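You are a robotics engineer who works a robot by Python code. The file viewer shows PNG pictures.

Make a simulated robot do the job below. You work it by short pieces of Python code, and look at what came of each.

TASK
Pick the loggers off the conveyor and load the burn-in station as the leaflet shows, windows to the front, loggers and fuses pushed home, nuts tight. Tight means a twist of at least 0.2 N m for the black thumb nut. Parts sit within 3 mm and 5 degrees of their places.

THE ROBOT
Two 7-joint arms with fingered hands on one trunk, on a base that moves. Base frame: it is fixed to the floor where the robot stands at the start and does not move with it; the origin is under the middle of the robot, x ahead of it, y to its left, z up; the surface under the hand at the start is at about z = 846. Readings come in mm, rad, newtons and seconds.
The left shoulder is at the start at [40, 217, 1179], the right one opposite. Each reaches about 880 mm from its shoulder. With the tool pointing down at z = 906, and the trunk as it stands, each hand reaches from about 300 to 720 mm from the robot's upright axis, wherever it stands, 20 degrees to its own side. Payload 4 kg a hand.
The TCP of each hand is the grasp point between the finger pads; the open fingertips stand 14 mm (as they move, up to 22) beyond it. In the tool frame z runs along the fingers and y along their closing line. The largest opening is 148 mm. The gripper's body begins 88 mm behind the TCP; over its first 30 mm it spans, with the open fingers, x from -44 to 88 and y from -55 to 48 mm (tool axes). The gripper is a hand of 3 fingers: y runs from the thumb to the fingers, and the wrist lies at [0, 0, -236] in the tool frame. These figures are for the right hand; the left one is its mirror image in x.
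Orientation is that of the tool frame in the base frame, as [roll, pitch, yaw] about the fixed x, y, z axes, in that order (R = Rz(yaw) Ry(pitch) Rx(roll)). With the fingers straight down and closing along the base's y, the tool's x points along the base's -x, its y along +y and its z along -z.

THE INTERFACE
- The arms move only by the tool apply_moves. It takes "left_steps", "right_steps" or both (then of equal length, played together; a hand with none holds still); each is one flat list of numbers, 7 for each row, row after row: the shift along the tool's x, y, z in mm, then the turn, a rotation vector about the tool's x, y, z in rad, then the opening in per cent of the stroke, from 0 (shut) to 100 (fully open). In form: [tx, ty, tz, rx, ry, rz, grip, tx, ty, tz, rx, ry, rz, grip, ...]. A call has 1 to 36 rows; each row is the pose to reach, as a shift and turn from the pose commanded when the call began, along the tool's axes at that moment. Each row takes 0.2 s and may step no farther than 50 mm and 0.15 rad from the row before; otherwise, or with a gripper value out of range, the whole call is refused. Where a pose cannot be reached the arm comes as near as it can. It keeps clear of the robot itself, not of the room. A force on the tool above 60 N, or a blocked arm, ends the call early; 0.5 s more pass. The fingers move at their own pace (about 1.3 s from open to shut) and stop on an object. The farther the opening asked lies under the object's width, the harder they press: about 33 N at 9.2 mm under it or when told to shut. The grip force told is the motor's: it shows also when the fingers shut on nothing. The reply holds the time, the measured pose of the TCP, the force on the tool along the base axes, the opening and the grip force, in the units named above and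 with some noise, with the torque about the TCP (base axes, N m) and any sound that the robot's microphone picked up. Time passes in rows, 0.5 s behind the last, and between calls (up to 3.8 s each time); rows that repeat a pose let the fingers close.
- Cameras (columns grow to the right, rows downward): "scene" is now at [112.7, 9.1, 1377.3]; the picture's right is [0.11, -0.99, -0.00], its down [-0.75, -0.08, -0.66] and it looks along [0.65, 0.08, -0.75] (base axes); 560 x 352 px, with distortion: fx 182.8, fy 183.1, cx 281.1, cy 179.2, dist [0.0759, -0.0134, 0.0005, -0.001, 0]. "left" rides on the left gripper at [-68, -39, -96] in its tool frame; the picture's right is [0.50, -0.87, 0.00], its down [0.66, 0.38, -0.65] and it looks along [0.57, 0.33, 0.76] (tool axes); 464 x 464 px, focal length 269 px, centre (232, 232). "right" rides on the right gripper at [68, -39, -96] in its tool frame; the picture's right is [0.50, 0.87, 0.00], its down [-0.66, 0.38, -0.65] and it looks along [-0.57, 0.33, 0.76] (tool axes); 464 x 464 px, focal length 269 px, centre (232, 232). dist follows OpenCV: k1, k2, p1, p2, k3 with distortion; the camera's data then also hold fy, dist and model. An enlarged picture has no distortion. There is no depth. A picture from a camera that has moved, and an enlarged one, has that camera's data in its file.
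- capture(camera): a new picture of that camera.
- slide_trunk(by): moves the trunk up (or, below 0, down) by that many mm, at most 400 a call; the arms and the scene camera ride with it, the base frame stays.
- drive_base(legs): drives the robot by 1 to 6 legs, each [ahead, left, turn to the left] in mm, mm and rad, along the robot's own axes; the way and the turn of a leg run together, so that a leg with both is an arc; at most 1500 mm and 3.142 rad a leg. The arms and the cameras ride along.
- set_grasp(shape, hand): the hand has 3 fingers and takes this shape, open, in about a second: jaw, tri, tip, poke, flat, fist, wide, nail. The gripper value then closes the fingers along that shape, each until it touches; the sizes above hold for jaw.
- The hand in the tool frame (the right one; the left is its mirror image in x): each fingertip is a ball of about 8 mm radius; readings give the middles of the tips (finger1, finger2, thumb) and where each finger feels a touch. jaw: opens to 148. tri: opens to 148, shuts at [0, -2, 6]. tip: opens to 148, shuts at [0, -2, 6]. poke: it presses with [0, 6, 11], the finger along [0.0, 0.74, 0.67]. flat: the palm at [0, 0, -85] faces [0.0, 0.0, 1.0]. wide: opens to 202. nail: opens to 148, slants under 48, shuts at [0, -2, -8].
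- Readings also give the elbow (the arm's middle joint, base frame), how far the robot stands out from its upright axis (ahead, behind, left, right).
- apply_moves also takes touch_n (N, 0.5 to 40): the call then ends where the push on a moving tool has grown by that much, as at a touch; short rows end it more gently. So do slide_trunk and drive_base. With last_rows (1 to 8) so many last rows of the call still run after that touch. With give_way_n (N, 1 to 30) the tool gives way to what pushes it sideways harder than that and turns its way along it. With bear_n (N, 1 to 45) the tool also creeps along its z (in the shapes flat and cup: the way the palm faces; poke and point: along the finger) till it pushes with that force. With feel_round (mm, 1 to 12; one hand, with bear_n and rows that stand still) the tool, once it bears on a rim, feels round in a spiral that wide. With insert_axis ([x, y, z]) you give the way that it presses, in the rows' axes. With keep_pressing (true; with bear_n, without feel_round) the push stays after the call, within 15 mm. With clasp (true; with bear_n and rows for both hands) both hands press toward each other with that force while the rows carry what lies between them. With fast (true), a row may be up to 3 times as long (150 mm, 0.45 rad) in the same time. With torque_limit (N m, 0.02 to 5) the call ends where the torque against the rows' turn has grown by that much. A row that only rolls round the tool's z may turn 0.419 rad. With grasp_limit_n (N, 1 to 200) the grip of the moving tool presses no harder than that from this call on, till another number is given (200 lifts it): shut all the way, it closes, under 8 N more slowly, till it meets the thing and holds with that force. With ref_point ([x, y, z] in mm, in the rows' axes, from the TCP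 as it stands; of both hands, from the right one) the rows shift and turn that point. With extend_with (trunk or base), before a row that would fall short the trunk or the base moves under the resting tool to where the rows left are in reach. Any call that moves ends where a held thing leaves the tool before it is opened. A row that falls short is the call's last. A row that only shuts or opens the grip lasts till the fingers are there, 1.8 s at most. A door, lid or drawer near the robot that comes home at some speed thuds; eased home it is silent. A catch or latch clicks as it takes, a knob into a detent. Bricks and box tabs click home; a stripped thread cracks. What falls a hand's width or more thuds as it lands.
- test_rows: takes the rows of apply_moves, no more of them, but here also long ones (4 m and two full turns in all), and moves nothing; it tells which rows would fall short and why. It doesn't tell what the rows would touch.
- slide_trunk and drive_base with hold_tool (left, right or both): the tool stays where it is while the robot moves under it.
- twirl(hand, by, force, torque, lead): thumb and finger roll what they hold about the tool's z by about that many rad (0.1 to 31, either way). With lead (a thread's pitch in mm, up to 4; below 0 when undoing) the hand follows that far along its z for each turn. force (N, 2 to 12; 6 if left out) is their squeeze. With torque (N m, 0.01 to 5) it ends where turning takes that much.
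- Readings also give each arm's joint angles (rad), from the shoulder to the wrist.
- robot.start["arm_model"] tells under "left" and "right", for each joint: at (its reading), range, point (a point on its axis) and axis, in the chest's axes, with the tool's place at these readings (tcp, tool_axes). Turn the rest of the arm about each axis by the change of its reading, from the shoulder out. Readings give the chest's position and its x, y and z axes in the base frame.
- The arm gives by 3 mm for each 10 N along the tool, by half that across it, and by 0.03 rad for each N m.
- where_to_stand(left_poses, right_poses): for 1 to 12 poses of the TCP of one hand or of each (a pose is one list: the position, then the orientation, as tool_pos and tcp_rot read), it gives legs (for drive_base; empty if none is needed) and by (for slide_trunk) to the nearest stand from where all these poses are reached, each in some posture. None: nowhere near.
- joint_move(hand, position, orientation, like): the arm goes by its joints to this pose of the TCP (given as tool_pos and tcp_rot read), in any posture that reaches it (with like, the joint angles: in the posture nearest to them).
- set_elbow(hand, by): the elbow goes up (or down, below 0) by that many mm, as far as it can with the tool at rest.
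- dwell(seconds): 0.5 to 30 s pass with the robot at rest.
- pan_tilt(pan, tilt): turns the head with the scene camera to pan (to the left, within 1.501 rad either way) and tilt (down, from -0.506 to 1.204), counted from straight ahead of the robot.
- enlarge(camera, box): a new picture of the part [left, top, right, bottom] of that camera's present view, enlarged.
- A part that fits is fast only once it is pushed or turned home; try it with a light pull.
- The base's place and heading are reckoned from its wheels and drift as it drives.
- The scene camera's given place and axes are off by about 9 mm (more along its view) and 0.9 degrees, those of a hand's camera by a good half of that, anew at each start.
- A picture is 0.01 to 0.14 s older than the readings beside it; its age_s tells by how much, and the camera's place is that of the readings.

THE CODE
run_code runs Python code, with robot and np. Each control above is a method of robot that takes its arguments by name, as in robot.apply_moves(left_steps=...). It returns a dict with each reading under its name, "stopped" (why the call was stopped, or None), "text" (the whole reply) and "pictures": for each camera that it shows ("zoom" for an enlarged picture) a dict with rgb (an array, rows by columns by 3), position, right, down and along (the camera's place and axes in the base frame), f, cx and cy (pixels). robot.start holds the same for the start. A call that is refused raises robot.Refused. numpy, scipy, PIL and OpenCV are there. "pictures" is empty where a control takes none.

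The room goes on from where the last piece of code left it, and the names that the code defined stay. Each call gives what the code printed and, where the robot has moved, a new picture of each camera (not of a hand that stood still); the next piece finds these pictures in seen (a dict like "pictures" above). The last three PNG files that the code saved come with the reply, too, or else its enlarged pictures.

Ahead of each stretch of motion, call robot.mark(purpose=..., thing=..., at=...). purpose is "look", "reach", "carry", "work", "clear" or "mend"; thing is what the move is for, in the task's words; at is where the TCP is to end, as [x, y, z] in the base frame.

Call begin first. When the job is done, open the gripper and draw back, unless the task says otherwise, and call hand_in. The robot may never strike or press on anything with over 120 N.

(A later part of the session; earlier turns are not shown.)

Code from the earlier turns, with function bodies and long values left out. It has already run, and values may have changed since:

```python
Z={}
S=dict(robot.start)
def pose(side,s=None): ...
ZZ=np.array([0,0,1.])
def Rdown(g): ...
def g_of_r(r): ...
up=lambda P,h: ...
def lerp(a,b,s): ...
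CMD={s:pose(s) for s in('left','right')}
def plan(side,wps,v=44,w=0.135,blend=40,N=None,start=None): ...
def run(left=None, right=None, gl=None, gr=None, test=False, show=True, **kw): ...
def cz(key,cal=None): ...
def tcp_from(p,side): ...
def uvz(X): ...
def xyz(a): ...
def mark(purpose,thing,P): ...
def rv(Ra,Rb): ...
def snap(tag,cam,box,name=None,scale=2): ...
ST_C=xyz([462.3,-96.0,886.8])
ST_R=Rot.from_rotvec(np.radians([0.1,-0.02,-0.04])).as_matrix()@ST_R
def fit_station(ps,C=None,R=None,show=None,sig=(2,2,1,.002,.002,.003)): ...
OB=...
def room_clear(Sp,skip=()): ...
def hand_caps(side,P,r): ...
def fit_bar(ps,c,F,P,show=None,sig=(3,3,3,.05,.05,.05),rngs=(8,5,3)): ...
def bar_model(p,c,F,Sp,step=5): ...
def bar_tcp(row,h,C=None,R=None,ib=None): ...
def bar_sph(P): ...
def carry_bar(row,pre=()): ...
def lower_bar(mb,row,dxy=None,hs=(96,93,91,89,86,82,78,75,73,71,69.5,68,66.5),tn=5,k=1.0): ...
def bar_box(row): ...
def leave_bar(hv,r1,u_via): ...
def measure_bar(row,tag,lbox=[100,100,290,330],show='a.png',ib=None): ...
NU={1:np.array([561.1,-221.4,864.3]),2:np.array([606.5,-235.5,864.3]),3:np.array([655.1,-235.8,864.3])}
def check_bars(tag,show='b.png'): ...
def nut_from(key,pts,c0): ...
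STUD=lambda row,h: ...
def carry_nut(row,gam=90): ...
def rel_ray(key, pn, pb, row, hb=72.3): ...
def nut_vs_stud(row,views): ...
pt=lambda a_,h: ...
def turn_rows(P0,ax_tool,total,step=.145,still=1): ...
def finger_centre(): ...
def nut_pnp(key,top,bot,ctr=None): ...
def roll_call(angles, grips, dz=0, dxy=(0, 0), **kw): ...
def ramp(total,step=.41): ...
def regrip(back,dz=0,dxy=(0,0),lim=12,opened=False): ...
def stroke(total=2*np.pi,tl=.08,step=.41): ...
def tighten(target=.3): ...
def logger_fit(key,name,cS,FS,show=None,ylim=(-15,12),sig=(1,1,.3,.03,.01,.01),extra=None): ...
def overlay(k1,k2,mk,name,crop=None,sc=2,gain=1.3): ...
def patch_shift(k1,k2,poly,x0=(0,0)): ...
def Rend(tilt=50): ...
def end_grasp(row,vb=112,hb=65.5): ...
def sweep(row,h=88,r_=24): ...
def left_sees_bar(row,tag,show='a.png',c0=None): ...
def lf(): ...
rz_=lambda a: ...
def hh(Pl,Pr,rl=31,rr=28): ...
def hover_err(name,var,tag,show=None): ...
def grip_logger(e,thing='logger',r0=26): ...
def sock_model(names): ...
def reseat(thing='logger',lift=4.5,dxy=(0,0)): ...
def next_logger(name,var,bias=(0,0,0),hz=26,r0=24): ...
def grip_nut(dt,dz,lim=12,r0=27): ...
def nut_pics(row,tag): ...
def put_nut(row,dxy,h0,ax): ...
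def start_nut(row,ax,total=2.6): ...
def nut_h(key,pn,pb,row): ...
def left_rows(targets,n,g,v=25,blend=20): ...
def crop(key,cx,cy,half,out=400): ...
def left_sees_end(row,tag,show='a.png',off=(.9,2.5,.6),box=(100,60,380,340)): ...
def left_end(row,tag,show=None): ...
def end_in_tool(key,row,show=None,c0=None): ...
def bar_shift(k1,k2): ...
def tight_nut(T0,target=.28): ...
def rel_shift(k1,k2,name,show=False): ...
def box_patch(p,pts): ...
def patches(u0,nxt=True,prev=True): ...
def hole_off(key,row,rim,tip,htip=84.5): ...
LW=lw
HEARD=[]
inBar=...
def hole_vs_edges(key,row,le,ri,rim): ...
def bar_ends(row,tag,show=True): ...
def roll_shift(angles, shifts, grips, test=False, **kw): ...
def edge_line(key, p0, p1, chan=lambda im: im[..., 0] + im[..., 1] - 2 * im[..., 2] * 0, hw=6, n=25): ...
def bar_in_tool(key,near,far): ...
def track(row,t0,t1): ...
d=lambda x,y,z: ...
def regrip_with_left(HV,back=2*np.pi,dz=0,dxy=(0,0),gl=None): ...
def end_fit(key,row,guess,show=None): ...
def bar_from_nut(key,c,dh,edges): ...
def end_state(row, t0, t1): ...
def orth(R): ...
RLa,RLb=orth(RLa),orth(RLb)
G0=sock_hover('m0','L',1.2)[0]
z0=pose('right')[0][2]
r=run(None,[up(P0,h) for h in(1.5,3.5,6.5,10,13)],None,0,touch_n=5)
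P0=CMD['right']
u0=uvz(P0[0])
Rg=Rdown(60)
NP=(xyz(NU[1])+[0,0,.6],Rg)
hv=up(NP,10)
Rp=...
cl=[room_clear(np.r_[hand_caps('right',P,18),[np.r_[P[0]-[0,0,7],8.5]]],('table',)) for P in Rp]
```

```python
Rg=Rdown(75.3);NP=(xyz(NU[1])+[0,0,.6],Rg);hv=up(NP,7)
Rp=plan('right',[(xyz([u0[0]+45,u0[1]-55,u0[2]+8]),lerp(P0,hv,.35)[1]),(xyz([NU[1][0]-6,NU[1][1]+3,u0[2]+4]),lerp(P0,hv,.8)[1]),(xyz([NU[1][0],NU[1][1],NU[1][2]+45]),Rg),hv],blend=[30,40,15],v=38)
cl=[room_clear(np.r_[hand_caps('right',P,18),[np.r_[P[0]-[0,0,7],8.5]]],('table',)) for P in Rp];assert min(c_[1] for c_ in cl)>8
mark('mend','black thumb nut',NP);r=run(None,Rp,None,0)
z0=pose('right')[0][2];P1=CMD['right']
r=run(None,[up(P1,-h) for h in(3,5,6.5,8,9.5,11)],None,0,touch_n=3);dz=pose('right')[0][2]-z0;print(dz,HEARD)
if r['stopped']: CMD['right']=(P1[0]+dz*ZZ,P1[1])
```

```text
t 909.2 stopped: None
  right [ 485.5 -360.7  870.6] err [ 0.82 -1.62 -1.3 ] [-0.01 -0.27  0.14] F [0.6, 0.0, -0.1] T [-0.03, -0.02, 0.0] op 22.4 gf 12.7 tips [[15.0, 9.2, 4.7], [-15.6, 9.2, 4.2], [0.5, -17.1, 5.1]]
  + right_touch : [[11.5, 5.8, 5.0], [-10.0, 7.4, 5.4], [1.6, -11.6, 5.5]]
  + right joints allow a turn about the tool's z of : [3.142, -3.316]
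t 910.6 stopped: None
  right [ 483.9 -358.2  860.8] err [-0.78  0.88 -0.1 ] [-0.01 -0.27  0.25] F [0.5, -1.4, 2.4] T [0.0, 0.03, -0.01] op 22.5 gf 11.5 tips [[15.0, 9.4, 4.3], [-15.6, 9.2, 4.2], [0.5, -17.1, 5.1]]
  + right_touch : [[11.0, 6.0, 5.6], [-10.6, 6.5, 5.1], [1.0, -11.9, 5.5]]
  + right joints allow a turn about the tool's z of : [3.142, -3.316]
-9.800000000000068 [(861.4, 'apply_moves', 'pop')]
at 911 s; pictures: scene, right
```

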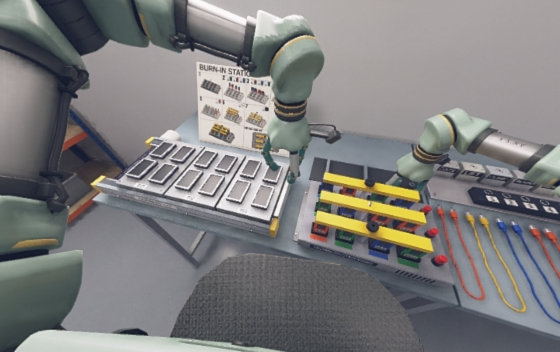

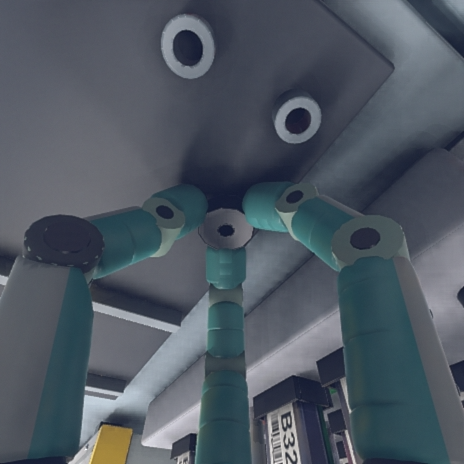

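```python
P0=CMD['right'];NPK=(P0[0].copy(),P0[1].copy());NPKr=pose('right')[0].copy();u0=uvz(P0[0])
hv=bar_tcp('m',72.3+24);hv=(hv[0]+ST_R@[1.5,.5,0],hv[1]);uh=uvz(hv[0]);zt=1002
Rp=[P0,up(P0,6)]+plan('right',[(xyz([u0[0]-4,u0[1]+3,zt]),lerp(P0,hv,.4)[1]),(xyz([uh[0]+12,uh[1]-14,zt]),hv[1]),hv],start=up(P0,6),blend=[50,14],v=40)
G=[g_of_r(26)]*5+[g_of_r(33.2)]*(len(Rp)-5)
cl=[room_clear(hand_caps('right',P,26 if i<5 else 33.2),('table',)) for i,P in enumerate(Rp)];print(len(Rp),cl,min(hh(CMD['left'],P,31,33) for P in Rp))
rt=run(None,Rp,None,G,test=True)
if min(c_[1] for c_ in cl)>5:
    mark('mend','yellow bar',hv);r=run(None,Rp,None,G);print(HEARD)
    snap('r997','right',[60,0,464,380],'a.png',2);Pt=tcp_from(Z['r997'],'right')
    c,F,q=fit_bar([cz('r997')],STUD('m',72.3)+ST_R@[.4,1,0],ST_R,Pt,show='b.png');print(ST_R.T@(c-STUD('m',0)),rv(F,ST_R),q)
    e=ST_R.T@(c-hv[1]@inBar[0]-Pt[0]);print('to go',e)
```

```text
13 [('deck', 27), ('deck', 29), ('deck', 33), ('deck', 40), ('barb', 50), ('barb', 52), ('barb', 39), ('barb', 27), ('nutb', 19), ('nutb', 26), ('nutb', 20), ('barm', 12), ('barm', 7)] 70.0
every row is in reach
t 914.6 stopped: None
  right [ 345.5 -190.7  976.4] err [-0.64  0.17 -2.25] [ 0.07  0.09 -0.01] F [-0.3, 0.2, 0.6] T [0.03, 0.0, -0.02] op 48.6 gf 0.0 tips [[28.4, 16.3, 6.8], [-28.5, 16.5, 6.8], [0.3, -33.3, 6.7]]
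  + right joints allow a turn about the tool's z of : [2.443, -4.189]
[(861.4, 'apply_moves', 'pop')]
[-0.44 -0.92 75.71] [-0.38  0.88  0.32] (0.18, 98, 101)
to go [ -0.16  -1.06 -19.07]
at 915 s; pictures: scene, right, a.png, b.png
```

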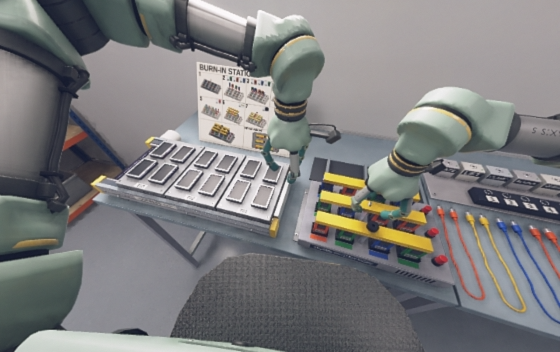

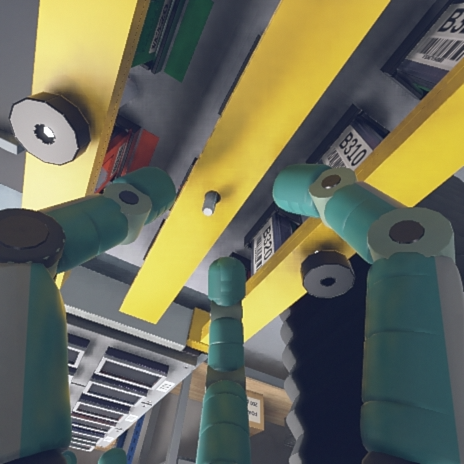

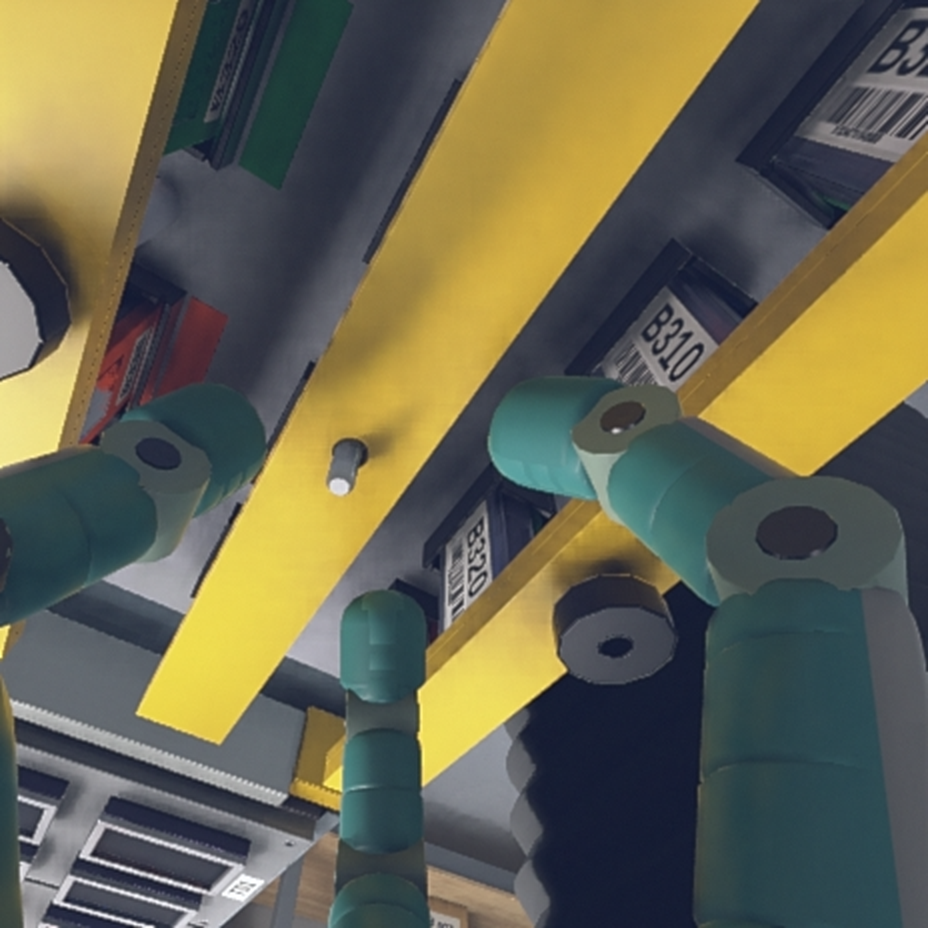

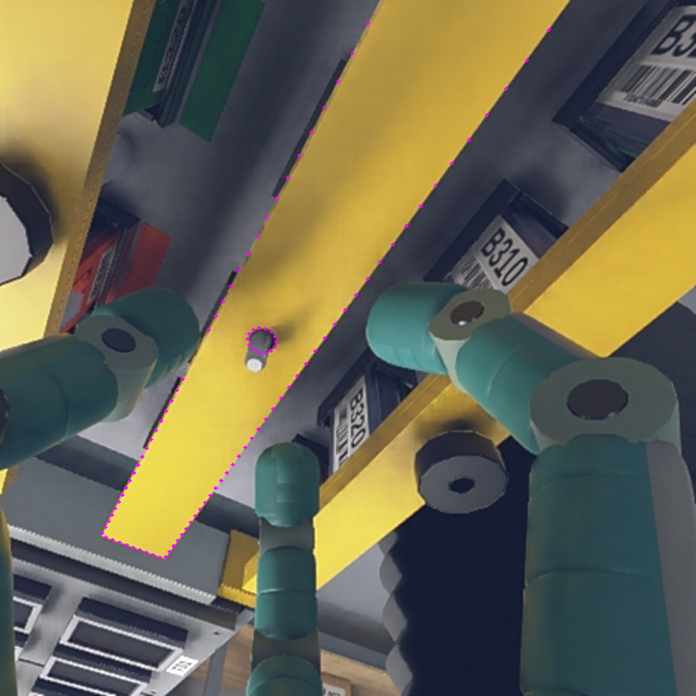

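```python
P0=CMD['right'];e=np.array([0,-.3,-20.3]);Pg=(P0[0]+ST_R@e,P0[1]);mark('mend','yellow bar',Pg)
Rp=[(P0[0]+ST_R@(e*s),P0[1]) for s in(.35,.8,1,1,1)]
r=run(None,Rp,None,[g_of_r(33.2)]*4+[0],grasp_limit_n=13);print(HEARD)
snap('r998h','right',[190,194,234,238],'a.png',2)
```

```text
t 916.8 stopped: None
  right [ 345.2 -190.9  957. ] err [-0.87  0.23 -1.35] [ 0.1   0.2  -0.01] F [0.1, 0.6, 0.1] T [-0.01, -0.01, 0.05] op 34.1 gf 0.0 tips [[17.2, 11.1, 5.2], [-16.4, 9.6, 5.4], [0.1, -32.4, 4.7]]
  + left_mean force : [-0.07, 0.04, 0.19]
  + right_mean force : [0.03, 0.07, 0.0]
  + right_touch : [[17.3, 2.6, 6.9], [-15.9, 3.0, 6.6], [0.8, -26.3, 6.4]]
  + right joints allow a turn about the tool's z of : [2.443, -4.189]
[(861.4, 'apply_moves', 'pop')]
at 917 s; pictures: scene, right, a.png
```

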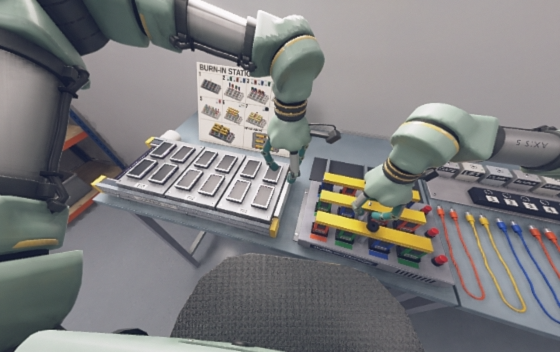

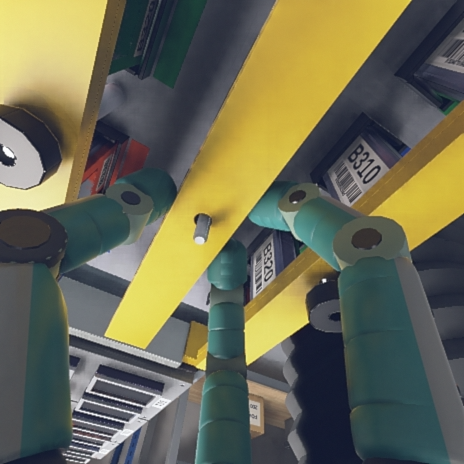

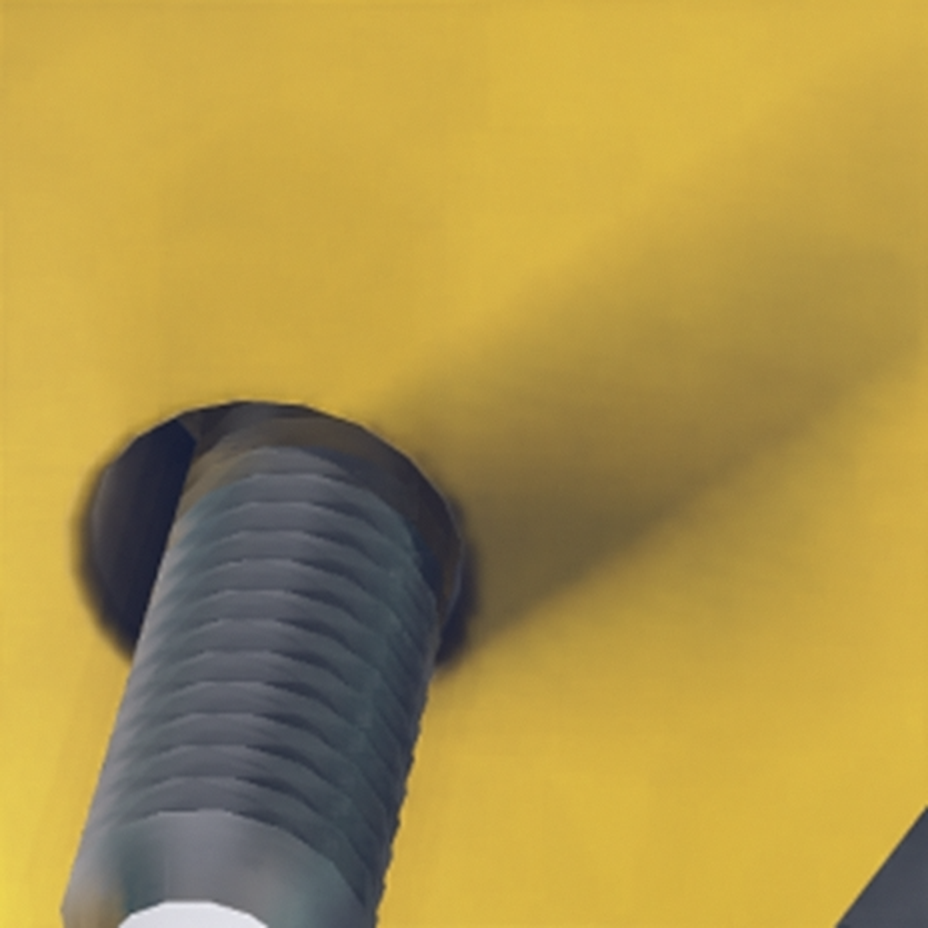

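```python
r=robot.capture(camera='right');print(r['time_s'],r['right_gripper_force'],r['right_fingertips'],r.get('right_touch'),r['right_ft_force'],r['right_opening'],r.get('heard'))
snap('r998i','right',[190,194,234,238],'a.png',2)
```

```text
Traceback (most recent call last):
  File "code350", line 1, in <module>
    r=robot.capture(camera='right');print(r['time_s'],r['right_gripper_force'],r['right_fingertips'],r.get('right_touch'),r['right_ft_force'],r['right_opening'],r.get('heard'))
                                          ~^^^^^^^^^^
KeyError: 'time_s'
at 917 s; pictures: none, as the robot has not moved
```

```python
print(r.keys(),r['text'][:300]);snap('r998i','right',[132,132,332,332],'a.png',2)
```

```text
dict_keys(['stopped', 'text', 'taken', 'pictures']) taken
at 917 s; pictures: a.png
```

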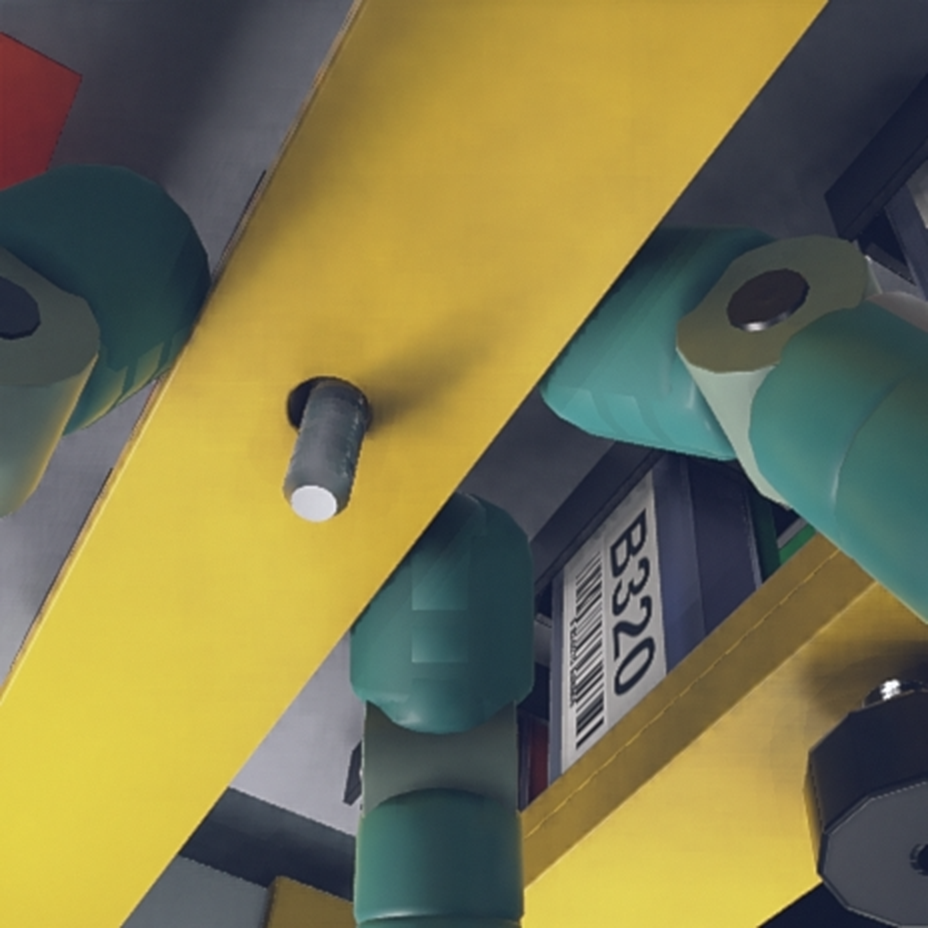

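```python
P0=CMD['right'];BG=(P0[0].copy(),P0[1].copy());mark('mend','yellow bar',up(P0,32))
r=run(None,[P0,P0]+[up(P0,h) for h in(1.5,4,8,14,22,29,32)],None,0,grasp_limit_n=13);print(HEARD)
snap('r999','right',[60,0,464,380],'a.png',2);Pt=tcp_from(Z['r999'],'right')
c,F,q=fit_bar([cz('r999')],Pt[0]+Pt[1]@np.array([1.2,-12,-3.6]),Pt[1]@inBar[1],Pt,show='b.png');print(ST_R.T@(c-STUD('m',0)),rv(F,ST_R),q,Pt[1].T@(c-Pt[0]))
```

```text
t 919.1 stopped: None
  right [ 345.7 -191.3  989.5] err [-0.37 -0.17 -0.85] [ 0.1   0.2  -0.01] F [-0.1, 0.6, -1.2] T [0.0, 0.01, 0.02] op 28.6 gf 12.9 tips [[10.3, 7.6, 3.1], [-1.9, 8.1, 3.2], [0.1, -32.4, 4.7]]
  + right_touch : [[6.9, 4.7, 3.1], [-1.3, 3.7, 3.9], [0.2, -27.1, 5.5]]
  + right joints allow a turn about the tool's z of : [2.618, -4.189]
[(861.4, 'apply_moves', 'pop')]
[  2.24  -1.51 107.94] [1.08 0.48 3.24] (0.14, 87, 94) [  3.17 -12.55  -3.97]
at 919 s; pictures: scene, right, a.png, b.png
```

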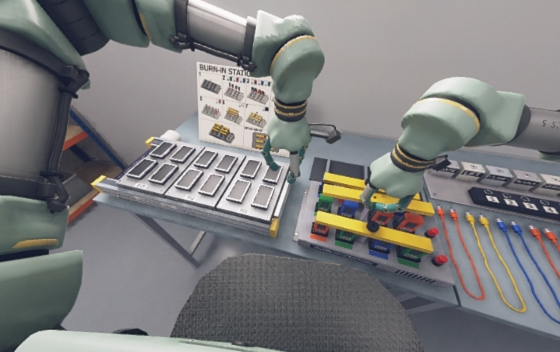

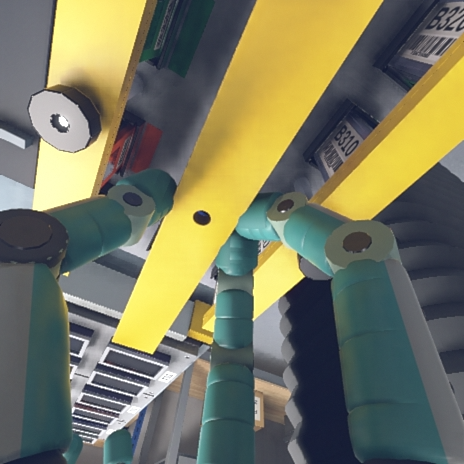

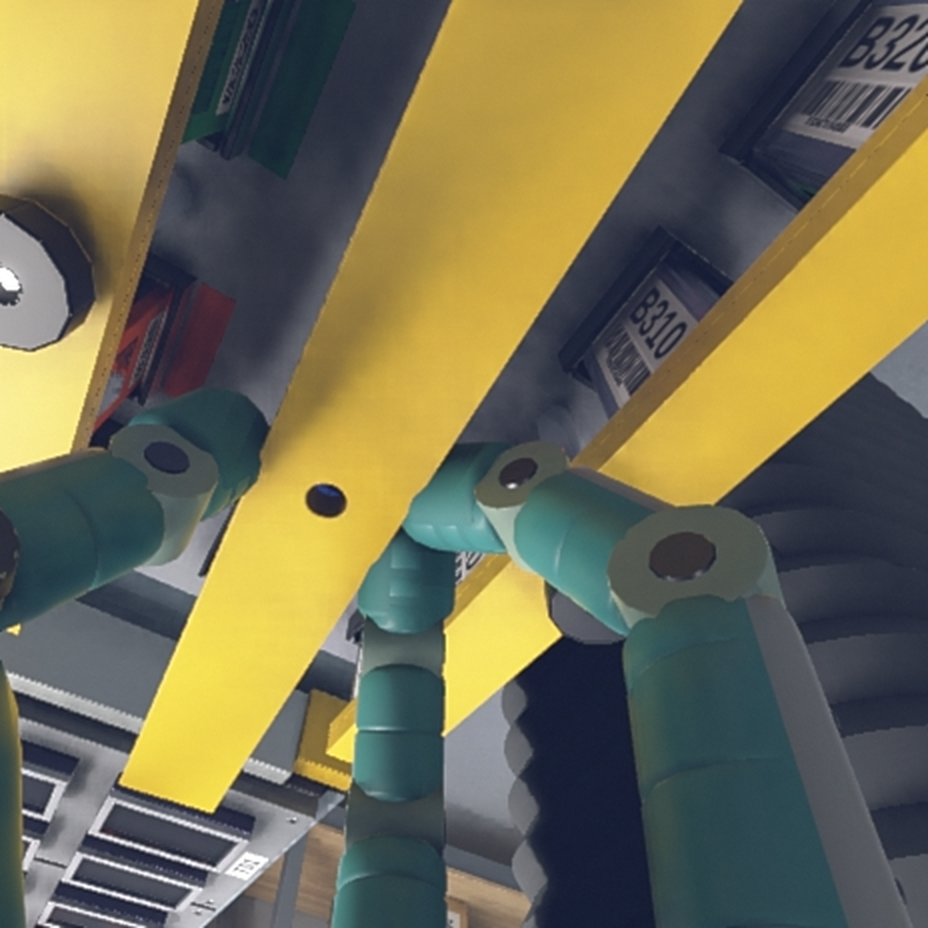

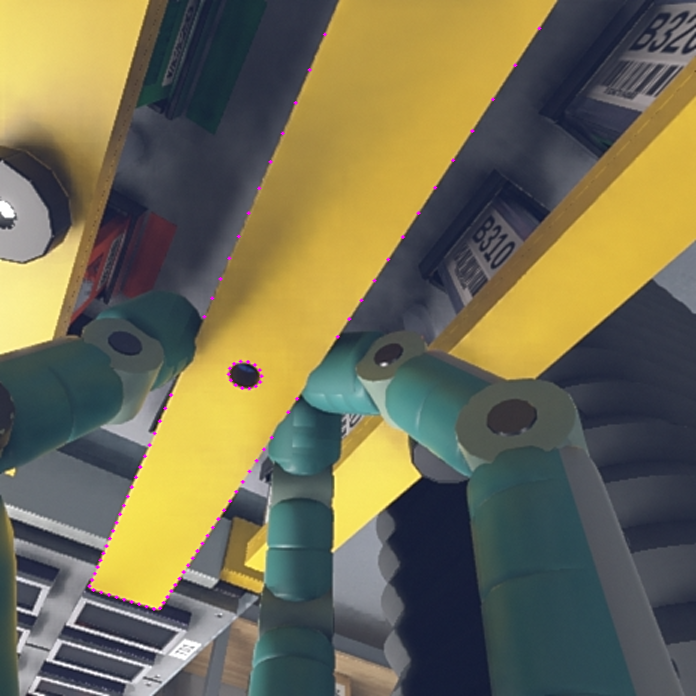

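```python
inBar0=inBar;inBar=(Pt[1].T@(c-Pt[0]),Pt[1].T@F)
OB_barm=OB.pop('barm');P0=CMD['right'];PA=(P0[0]+ST_R@[0,-125,8],P0[1]);hvL=(G0+21*ZZ+ST_R@[1.5,1,0],RLa)
Rp=plan('right',[(P0[0]+ST_R@[0,-30,8],P0[1]),PA],v=24,blend=15)
Lp=[CMD['left']]*2+plan('left',[(G0+ST_R@[1.5,14,40],RLa),hvL],v=26,blend=14)
n=max(len(Rp),len(Lp));Rp+=[Rp[-1]]*(n-len(Rp));Lp+=[Lp[-1]]*(n-len(Lp))
def bar_vs_left(Pl,Pr,rl=24):
    a=hand_caps('left',Pl,rl);b=bar_sph(Pr);return (np.linalg.norm(a[:,None,:3]-b[None,:,:3],axis=2)-a[:,None,3]-b[None,:,3]).min().round()
print(n,[hh(a,b,31,25) for a,b in zip(Lp,Rp)],[bar_vs_left(a,b,31) for a,b in zip(Lp,Rp)])
print([room_clear(hand_caps('left',P,26)) for P in Lp],[room_clear(np.r_[bar_sph(P),hand_caps('right',P,25)]) for P in Rp])
rt=run(Lp+[(G0-8*ZZ,RLa)],Rp,g_of_r(24),0,test=True)
```

```text
9 [np.float64(76.0), np.float64(89.0), np.float64(100.0), np.float64(102.0), np.float64(98.0), np.float64(96.0), np.float64(87.0), np.float64(83.0), np.float64(80.0)] [np.float64(91.0), np.float64(104.0), np.float64(115.0), np.float64(115.0), np.float64(105.0), np.float64(94.0), np.float64(79.0), np.float64(65.0), np.float64(59.0)]
[('nests', 81), ('nests', 81), ('nests', 78), ('nests', 76), ('loggers', 58), ('loggers', 38), ('loggers', 25), ('loggers', 13), ('loggers', 9)] [('loggers', 17), ('loggers', 20), ('loggers', 24), ('loggers', 25), ('loggers', 25), ('loggers', 25), ('loggers', 25), ('loggers', 26), ('loggers', 26)]
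every row is in reach
at 919 s; pictures: scene
```

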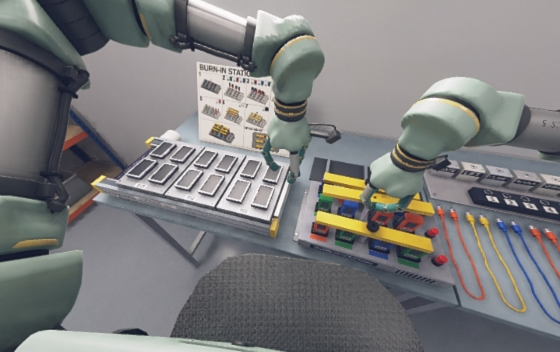

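```python
PA=(P0[0]+ST_R@[0,-100,8],P0[1]);Rp=plan('right',[(P0[0]+ST_R@[0,-30,8],P0[1]),PA],v=22,blend=15)
mark('mend','logger',hvL);r=run(Lp,Rp,g_of_r(24),0);print(HEARD)
snap('l1000','left',[0,0,464,330],'a.png',2)
cs,Fs,q=fit_station([cz('l1000')],show='b.png');t,R=tcp_from(Z['l1000'],'left')
gs=ST_R.T@(G0-ST_C);e=gs-Fs.T@(t-cs)
print('station',ST_R.T@(cs-ST_C),rv(Fs,ST_R),q,'to go by picture',e,'by reading',gs-ST_R.T@(pose('left')[0]-ST_C))
```

```text
t 921.4 stopped: None
  left [382.9 -84.4 969.5] err [-1.51  0.51 -0.51] [-0.01  0.14 -0.18] F [0.7, 0.1, 0.7] T [-0.04, -0.02, 0.0] op 31.1 gf 0.0 tips [[-20.1, 12.3, 6.8], [19.9, 12.7, 6.0], [0.5, -24.0, 5.9]]
  right [ 320.6 -287.6  996. ] err [-0.02  0.25 -2.17] [0.1 0.2 0.1] F [0.2, 0.1, -1.1] T [-0.01, 0.0, -0.01] op 29.1 gf 12.9 tips [[8.2, 6.9, 2.7], [-2.5, 7.2, 5.2], [0.1, -32.4, 4.7]]
  + right_touch : [[7.4, 3.9, 2.9], [-1.6, 2.7, 5.5], [0.5, -26.5, 7.0]]
  + left joints allow a turn about the tool's z of : [1.222, -4.712]
  + right joints allow a turn about the tool's z of : [2.793, -3.84]
[(861.4, 'apply_moves', 'pop')]
station [2.35 1.26 0.56] [ 0.02 -0.02  0.12] (0.08, 85, 85) to go by picture [  1.18   0.64 -20.56] by reading [  0.1   -1.14 -20.49]
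at 921 s; pictures: scene, right, left, a.png, b.png
```

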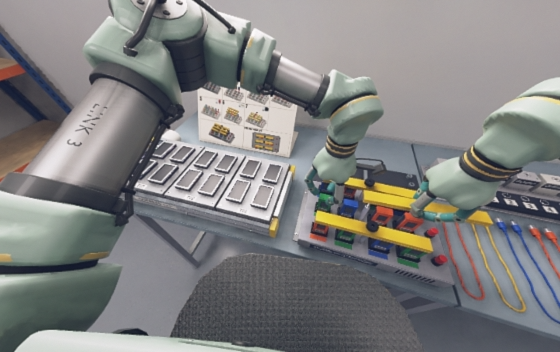

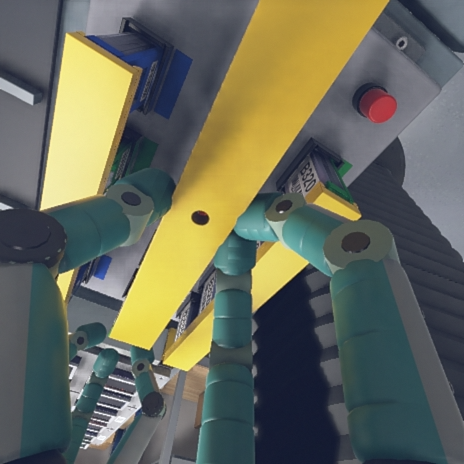

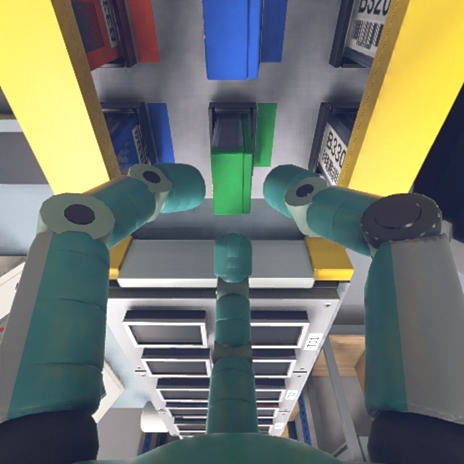

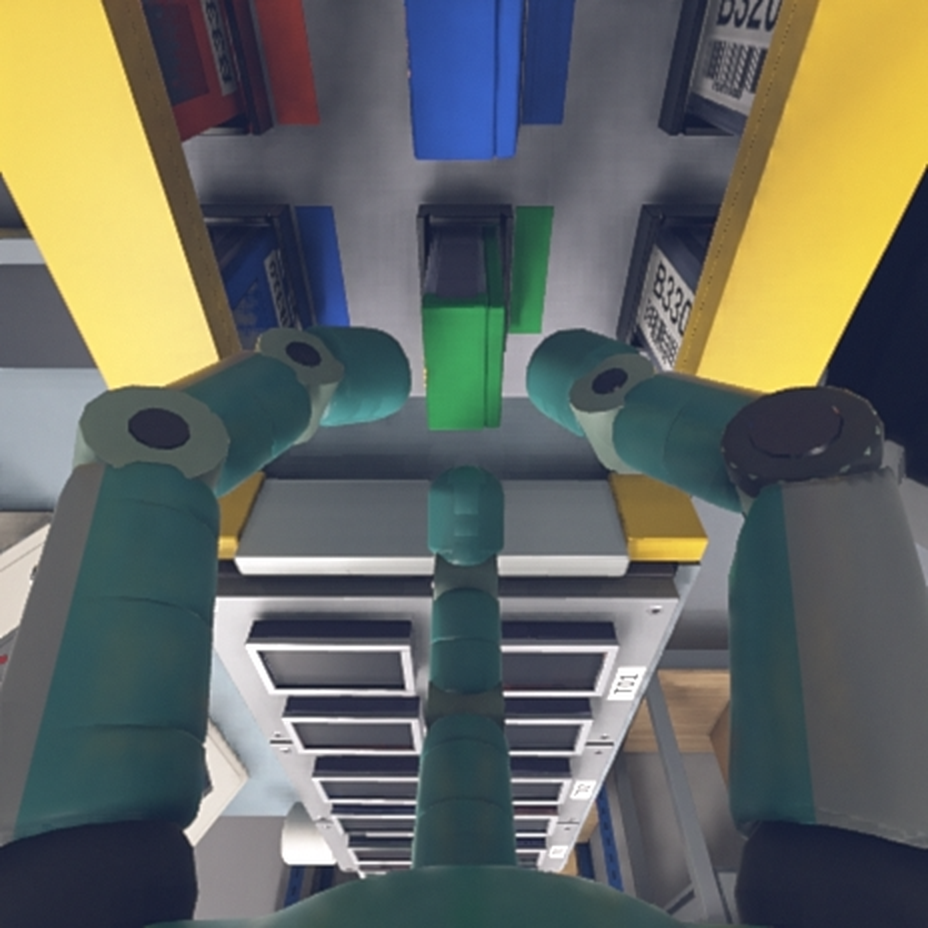

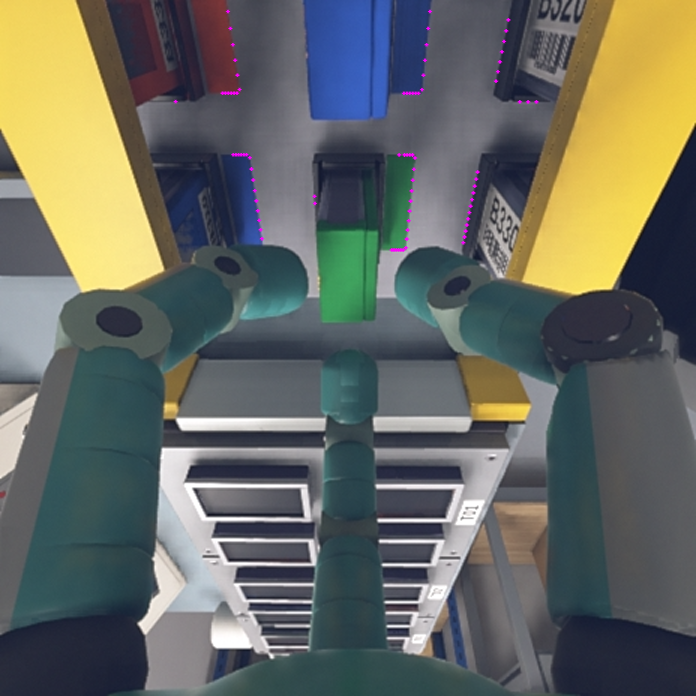

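```python
P0=CMD['left'];e=np.array([1.1,.8,-20.6]);Pg=(P0[0]+ST_R@e,P0[1]);mark('mend','logger',Pg)
Lp=[(P0[0]+ST_R@np.r_[e[:2],e[2]*.35],P0[1]),(P0[0]+ST_R@np.r_[e[:2],e[2]*.8],P0[1]),Pg,Pg,Pg]
r=run(Lp,None,[g_of_r(24)]*3+[0,0],None,grasp_limit_n=25);print(HEARD,'force',ST_R.T@np.array(S['left_ft_force']))
snap('l1001','left',[132,100,332,300],'a.png',2)
```

```text
t 923.5 stopped: None
  left [385.8 -85.4 948.8] err [ 0.11 -1.02 -0.61] [-0.07  0.12 -0.24] F [-0.9, 0.1, 0.2] T [-0.01, 0.05, -0.02] op 21.2 gf 25.3 tips [[-14.9, 9.7, 5.5], [13.4, 8.1, 4.8], [0.3, -16.8, 4.7]]
  + left_mean force : [-0.13, 0.03, 0.21]
  + left_touch : [[-12.1, 4.4, 5.3], [9.7, 5.6, 5.2], [-2.3, -12.5, 5.2]]
  + right_mean force : [0.02, 0.14, -0.87]
  + right_touch : [[7.4, 4.4, 2.6], [-1.4, 3.6, 4.6], [0.3, -26.8, 5.8]]
  + left joints allow a turn about the tool's z of : [1.396, -4.712]
[(861.4, 'apply_moves', 'pop')] force [-0.9  -0.13  0.2 ]
at 924 s; pictures: scene, left, a.png
```

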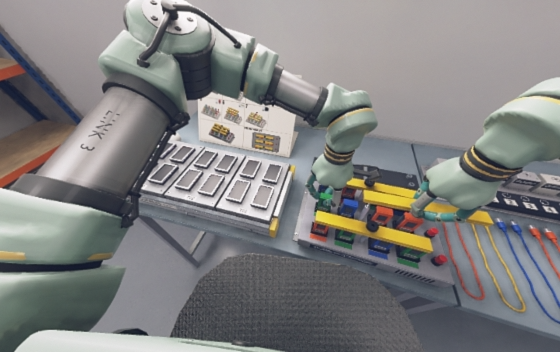

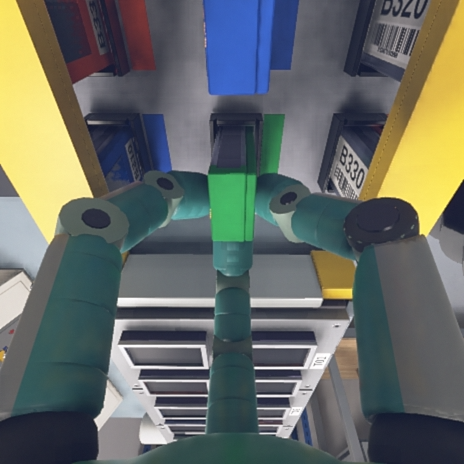

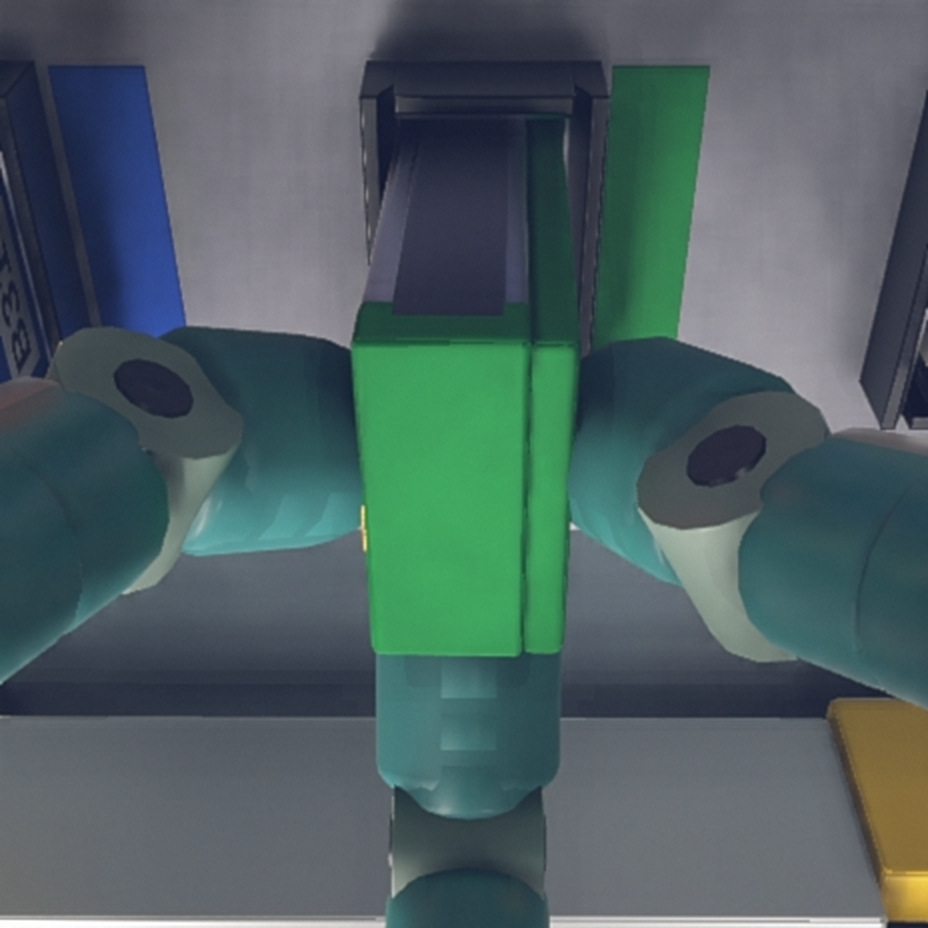

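```python
P0=CMD['left'];z0=pose('left')[0][2];mark('mend','logger',P0)
r=run([up(P0,2.3),up(P0,4.8)],None,0,None,show=False);print('lifted',pose('left')[0][2]-z0,r.get('heard'),S['left_ft_force'])
r=run([up(P0,h) for h in(2.5,.5,-1.5,-3.5,-5.5,-7,-8.5)],None,0,None,touch_n=10,show=False)
if r['stopped']: CMD['left']=(np.r_[P0[0][:2],P0[0][2]+pose('left')[0][2]-z0],P0[1])
print('pressed',pose('left')[0][2]-z0,'heard',r.get('heard'),'force',ST_R.T@np.array(S['left_ft_force']),HEARD)
```

```text
lifted 3.800000000000068 None [0.4, 0.5, -0.8]
t 926.5 stopped: stopped in row 7 (left hand): the force on the tool changed by as much as was asked; the commanded pose now lies on the row's line, as far along as the tool got
  left [384.5 -83.6 947.4] err [-1.19  0.78  6.49] [-0.1   0.23 -0.24] F [-0.4, 1.5, 2.5] T [-0.02, -0.05, 0.0] op 22.6 gf 25.0 tips [[-15.3, 8.0, 3.6], [14.0, 8.3, 3.9], [0.3, -16.8, 4.7]]
  + left_touch : [[-12.6, 4.3, 3.5], [10.0, 6.2, 4.0], [-2.4, -13.0, 4.5]]
  + right_touch : [[7.0, 3.2, 2.9], [-2.1, 1.5, 5.7], [-0.2, -28.5, 6.0]]
  + left joints allow a turn about the tool's z of : [1.396, -4.712]
  + heard : snap
  + stopped in row 7 (left hand) : the force on the tool changed by as much as was asked; the commanded pose now lies on the row's line, as far along as the tool got
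pressed -1.3999999999999773 heard snap force [-0.77  1.35  2.5 ] [(861.4, 'apply_moves', 'pop'), (926.5, 'apply_moves', 'snap')]
at 926 s; pictures: scene
```

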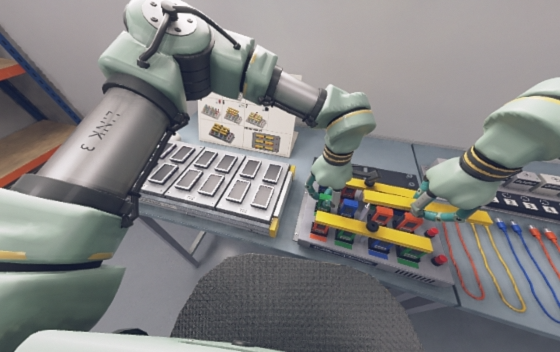

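```python
snap('r1002','right',[60,0,464,380]);Pt=tcp_from(Z['r1002'],'right')
c,F,q=fit_bar([cz('r1002')],Pt[0]+Pt[1]@inBar[0],Pt[1]@inBar[1],Pt);print(rv(F,ST_R),q,Pt[1].T@(c-Pt[0]));inBar=(Pt[1].T@(c-Pt[0]),Pt[1].T@F)
PL=CMD['left'];P0=CMD['right']
Lp=[PL,PL,up(PL,5)]+plan('left',[up(PL,42),LW],start=up(PL,5),v=32,blend=18)
hv=bar_tcp('m',102);hv=(hv[0]+ST_R@[.3,-.5,0],hv[1])
Rp=[P0]*7+plan('right',[(hv[0]+ST_R@[0,-18,8],hv[1]),hv],v=22,blend=10)
n=max(len(Rp),len(Lp));Rp+=[Rp[-1]]*(n-len(Rp));Lp+=[Lp[-1]]*(n-len(Lp))
print(n,min(hh(a,b,31,25) for a,b in zip(Lp,Rp)),min(bar_vs_left(a,b,31) for a,b in zip(Lp,Rp)))
print([room_clear(hand_caps('left',P,28))[1] for P in Lp],[room_clear(np.r_[bar_sph(P),hand_caps('right',P,25)])[1] for P in Rp])
GL=[g_of_r(28)]*8+[g_of_r(31)]
rt=run(Lp,Rp,GL,0,test=True)
```

```text
[0.3  0.92 2.49] (0.15, 85, 91) [  2.95 -13.93  -3.96]
16 57.0 31.0
[3, 3, 3, 5, 24, 35, 41, 50, 61, 74, 87, 88, 91, 96, 100, 101] [24, 24, 24, 24, 24, 24, 24, 23, 22, 20, 19, 16, 10, 8, 8, 8]
every row is in reach
at 926 s; pictures: scene, 1461_zoom.png
```

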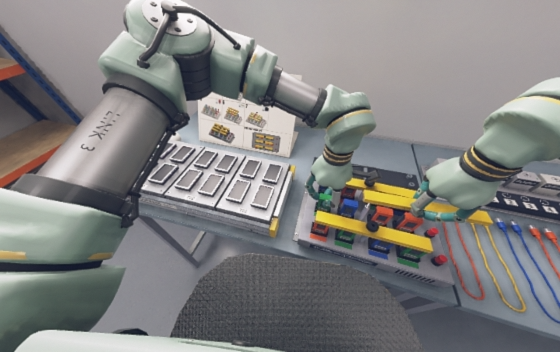

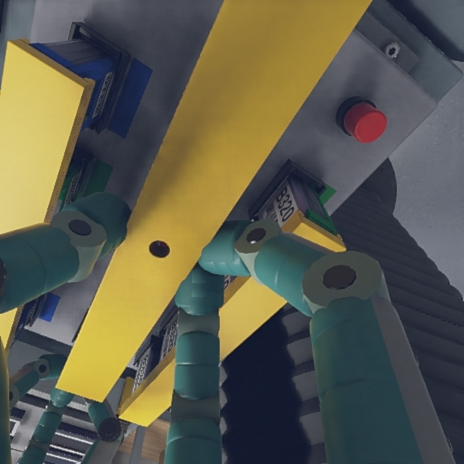

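```python
mark('mend','yellow bar',hv);r=run(Lp,Rp,GL,0);print(HEARD)
mb=measure_bar2('m','1003')
```

```text
t 931.9 stopped: None
  left [ 414.2   34.8 1059.3] err [-0.35 -0.67 -3.31] [-0.01 -0.12 -0.48] F [0.0, -1.1, 0.2] T [0.02, -0.01, -0.03] op 47.0 gf 0.1 tips [[-27.1, 15.2, 5.7], [27.5, 15.5, 6.3], [0.2, -31.2, 4.5]]
  right [ 341.  -186.5  982. ] err [-1.15  1.97 -1.5 ] [0.33 0.14 0.  ] F [1.1, -0.4, -1.1] T [0.01, 0.01, -0.02] op 29.4 gf 12.7 tips [[10.0, 7.4, 2.9], [-3.2, 6.1, 5.5], [0.3, -33.0, 6.6]]
  + right_touch : [[8.8, 3.0, 3.8], [-2.2, 1.9, 4.6], [0.1, -27.9, 5.8]]
  + left joints allow a turn about the tool's z of : [1.92, -4.887]
  + right joints allow a turn about the tool's z of : [2.443, -4.189]
[(861.4, 'apply_moves', 'pop'), (926.5, 'apply_moves', 'snap')]
station scene [464.64 -94.49 886.74] (0.07, 216, 216) left [463.61 -93.32 886.7 ] [0.01 0.05 0.01] (0.13, 99, 99)
by the hand [ -1.98   0.85 100.23] [ 0.94 -0.12 -0.34] (0.24, 115, 123) in tool [  2.49 -13.8   -3.57]
from outside 1 [ -6.34   1.82 103.66] [ 1.5  -0.65 -0.03] (0.08, 123, 129)
from outside 2 [-2.47  1.1  98.9 ] [ 0.98 -0.04 -0.47] (0.34, 212, 236)
at 932 s; pictures: scene, right, left, a.png
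```

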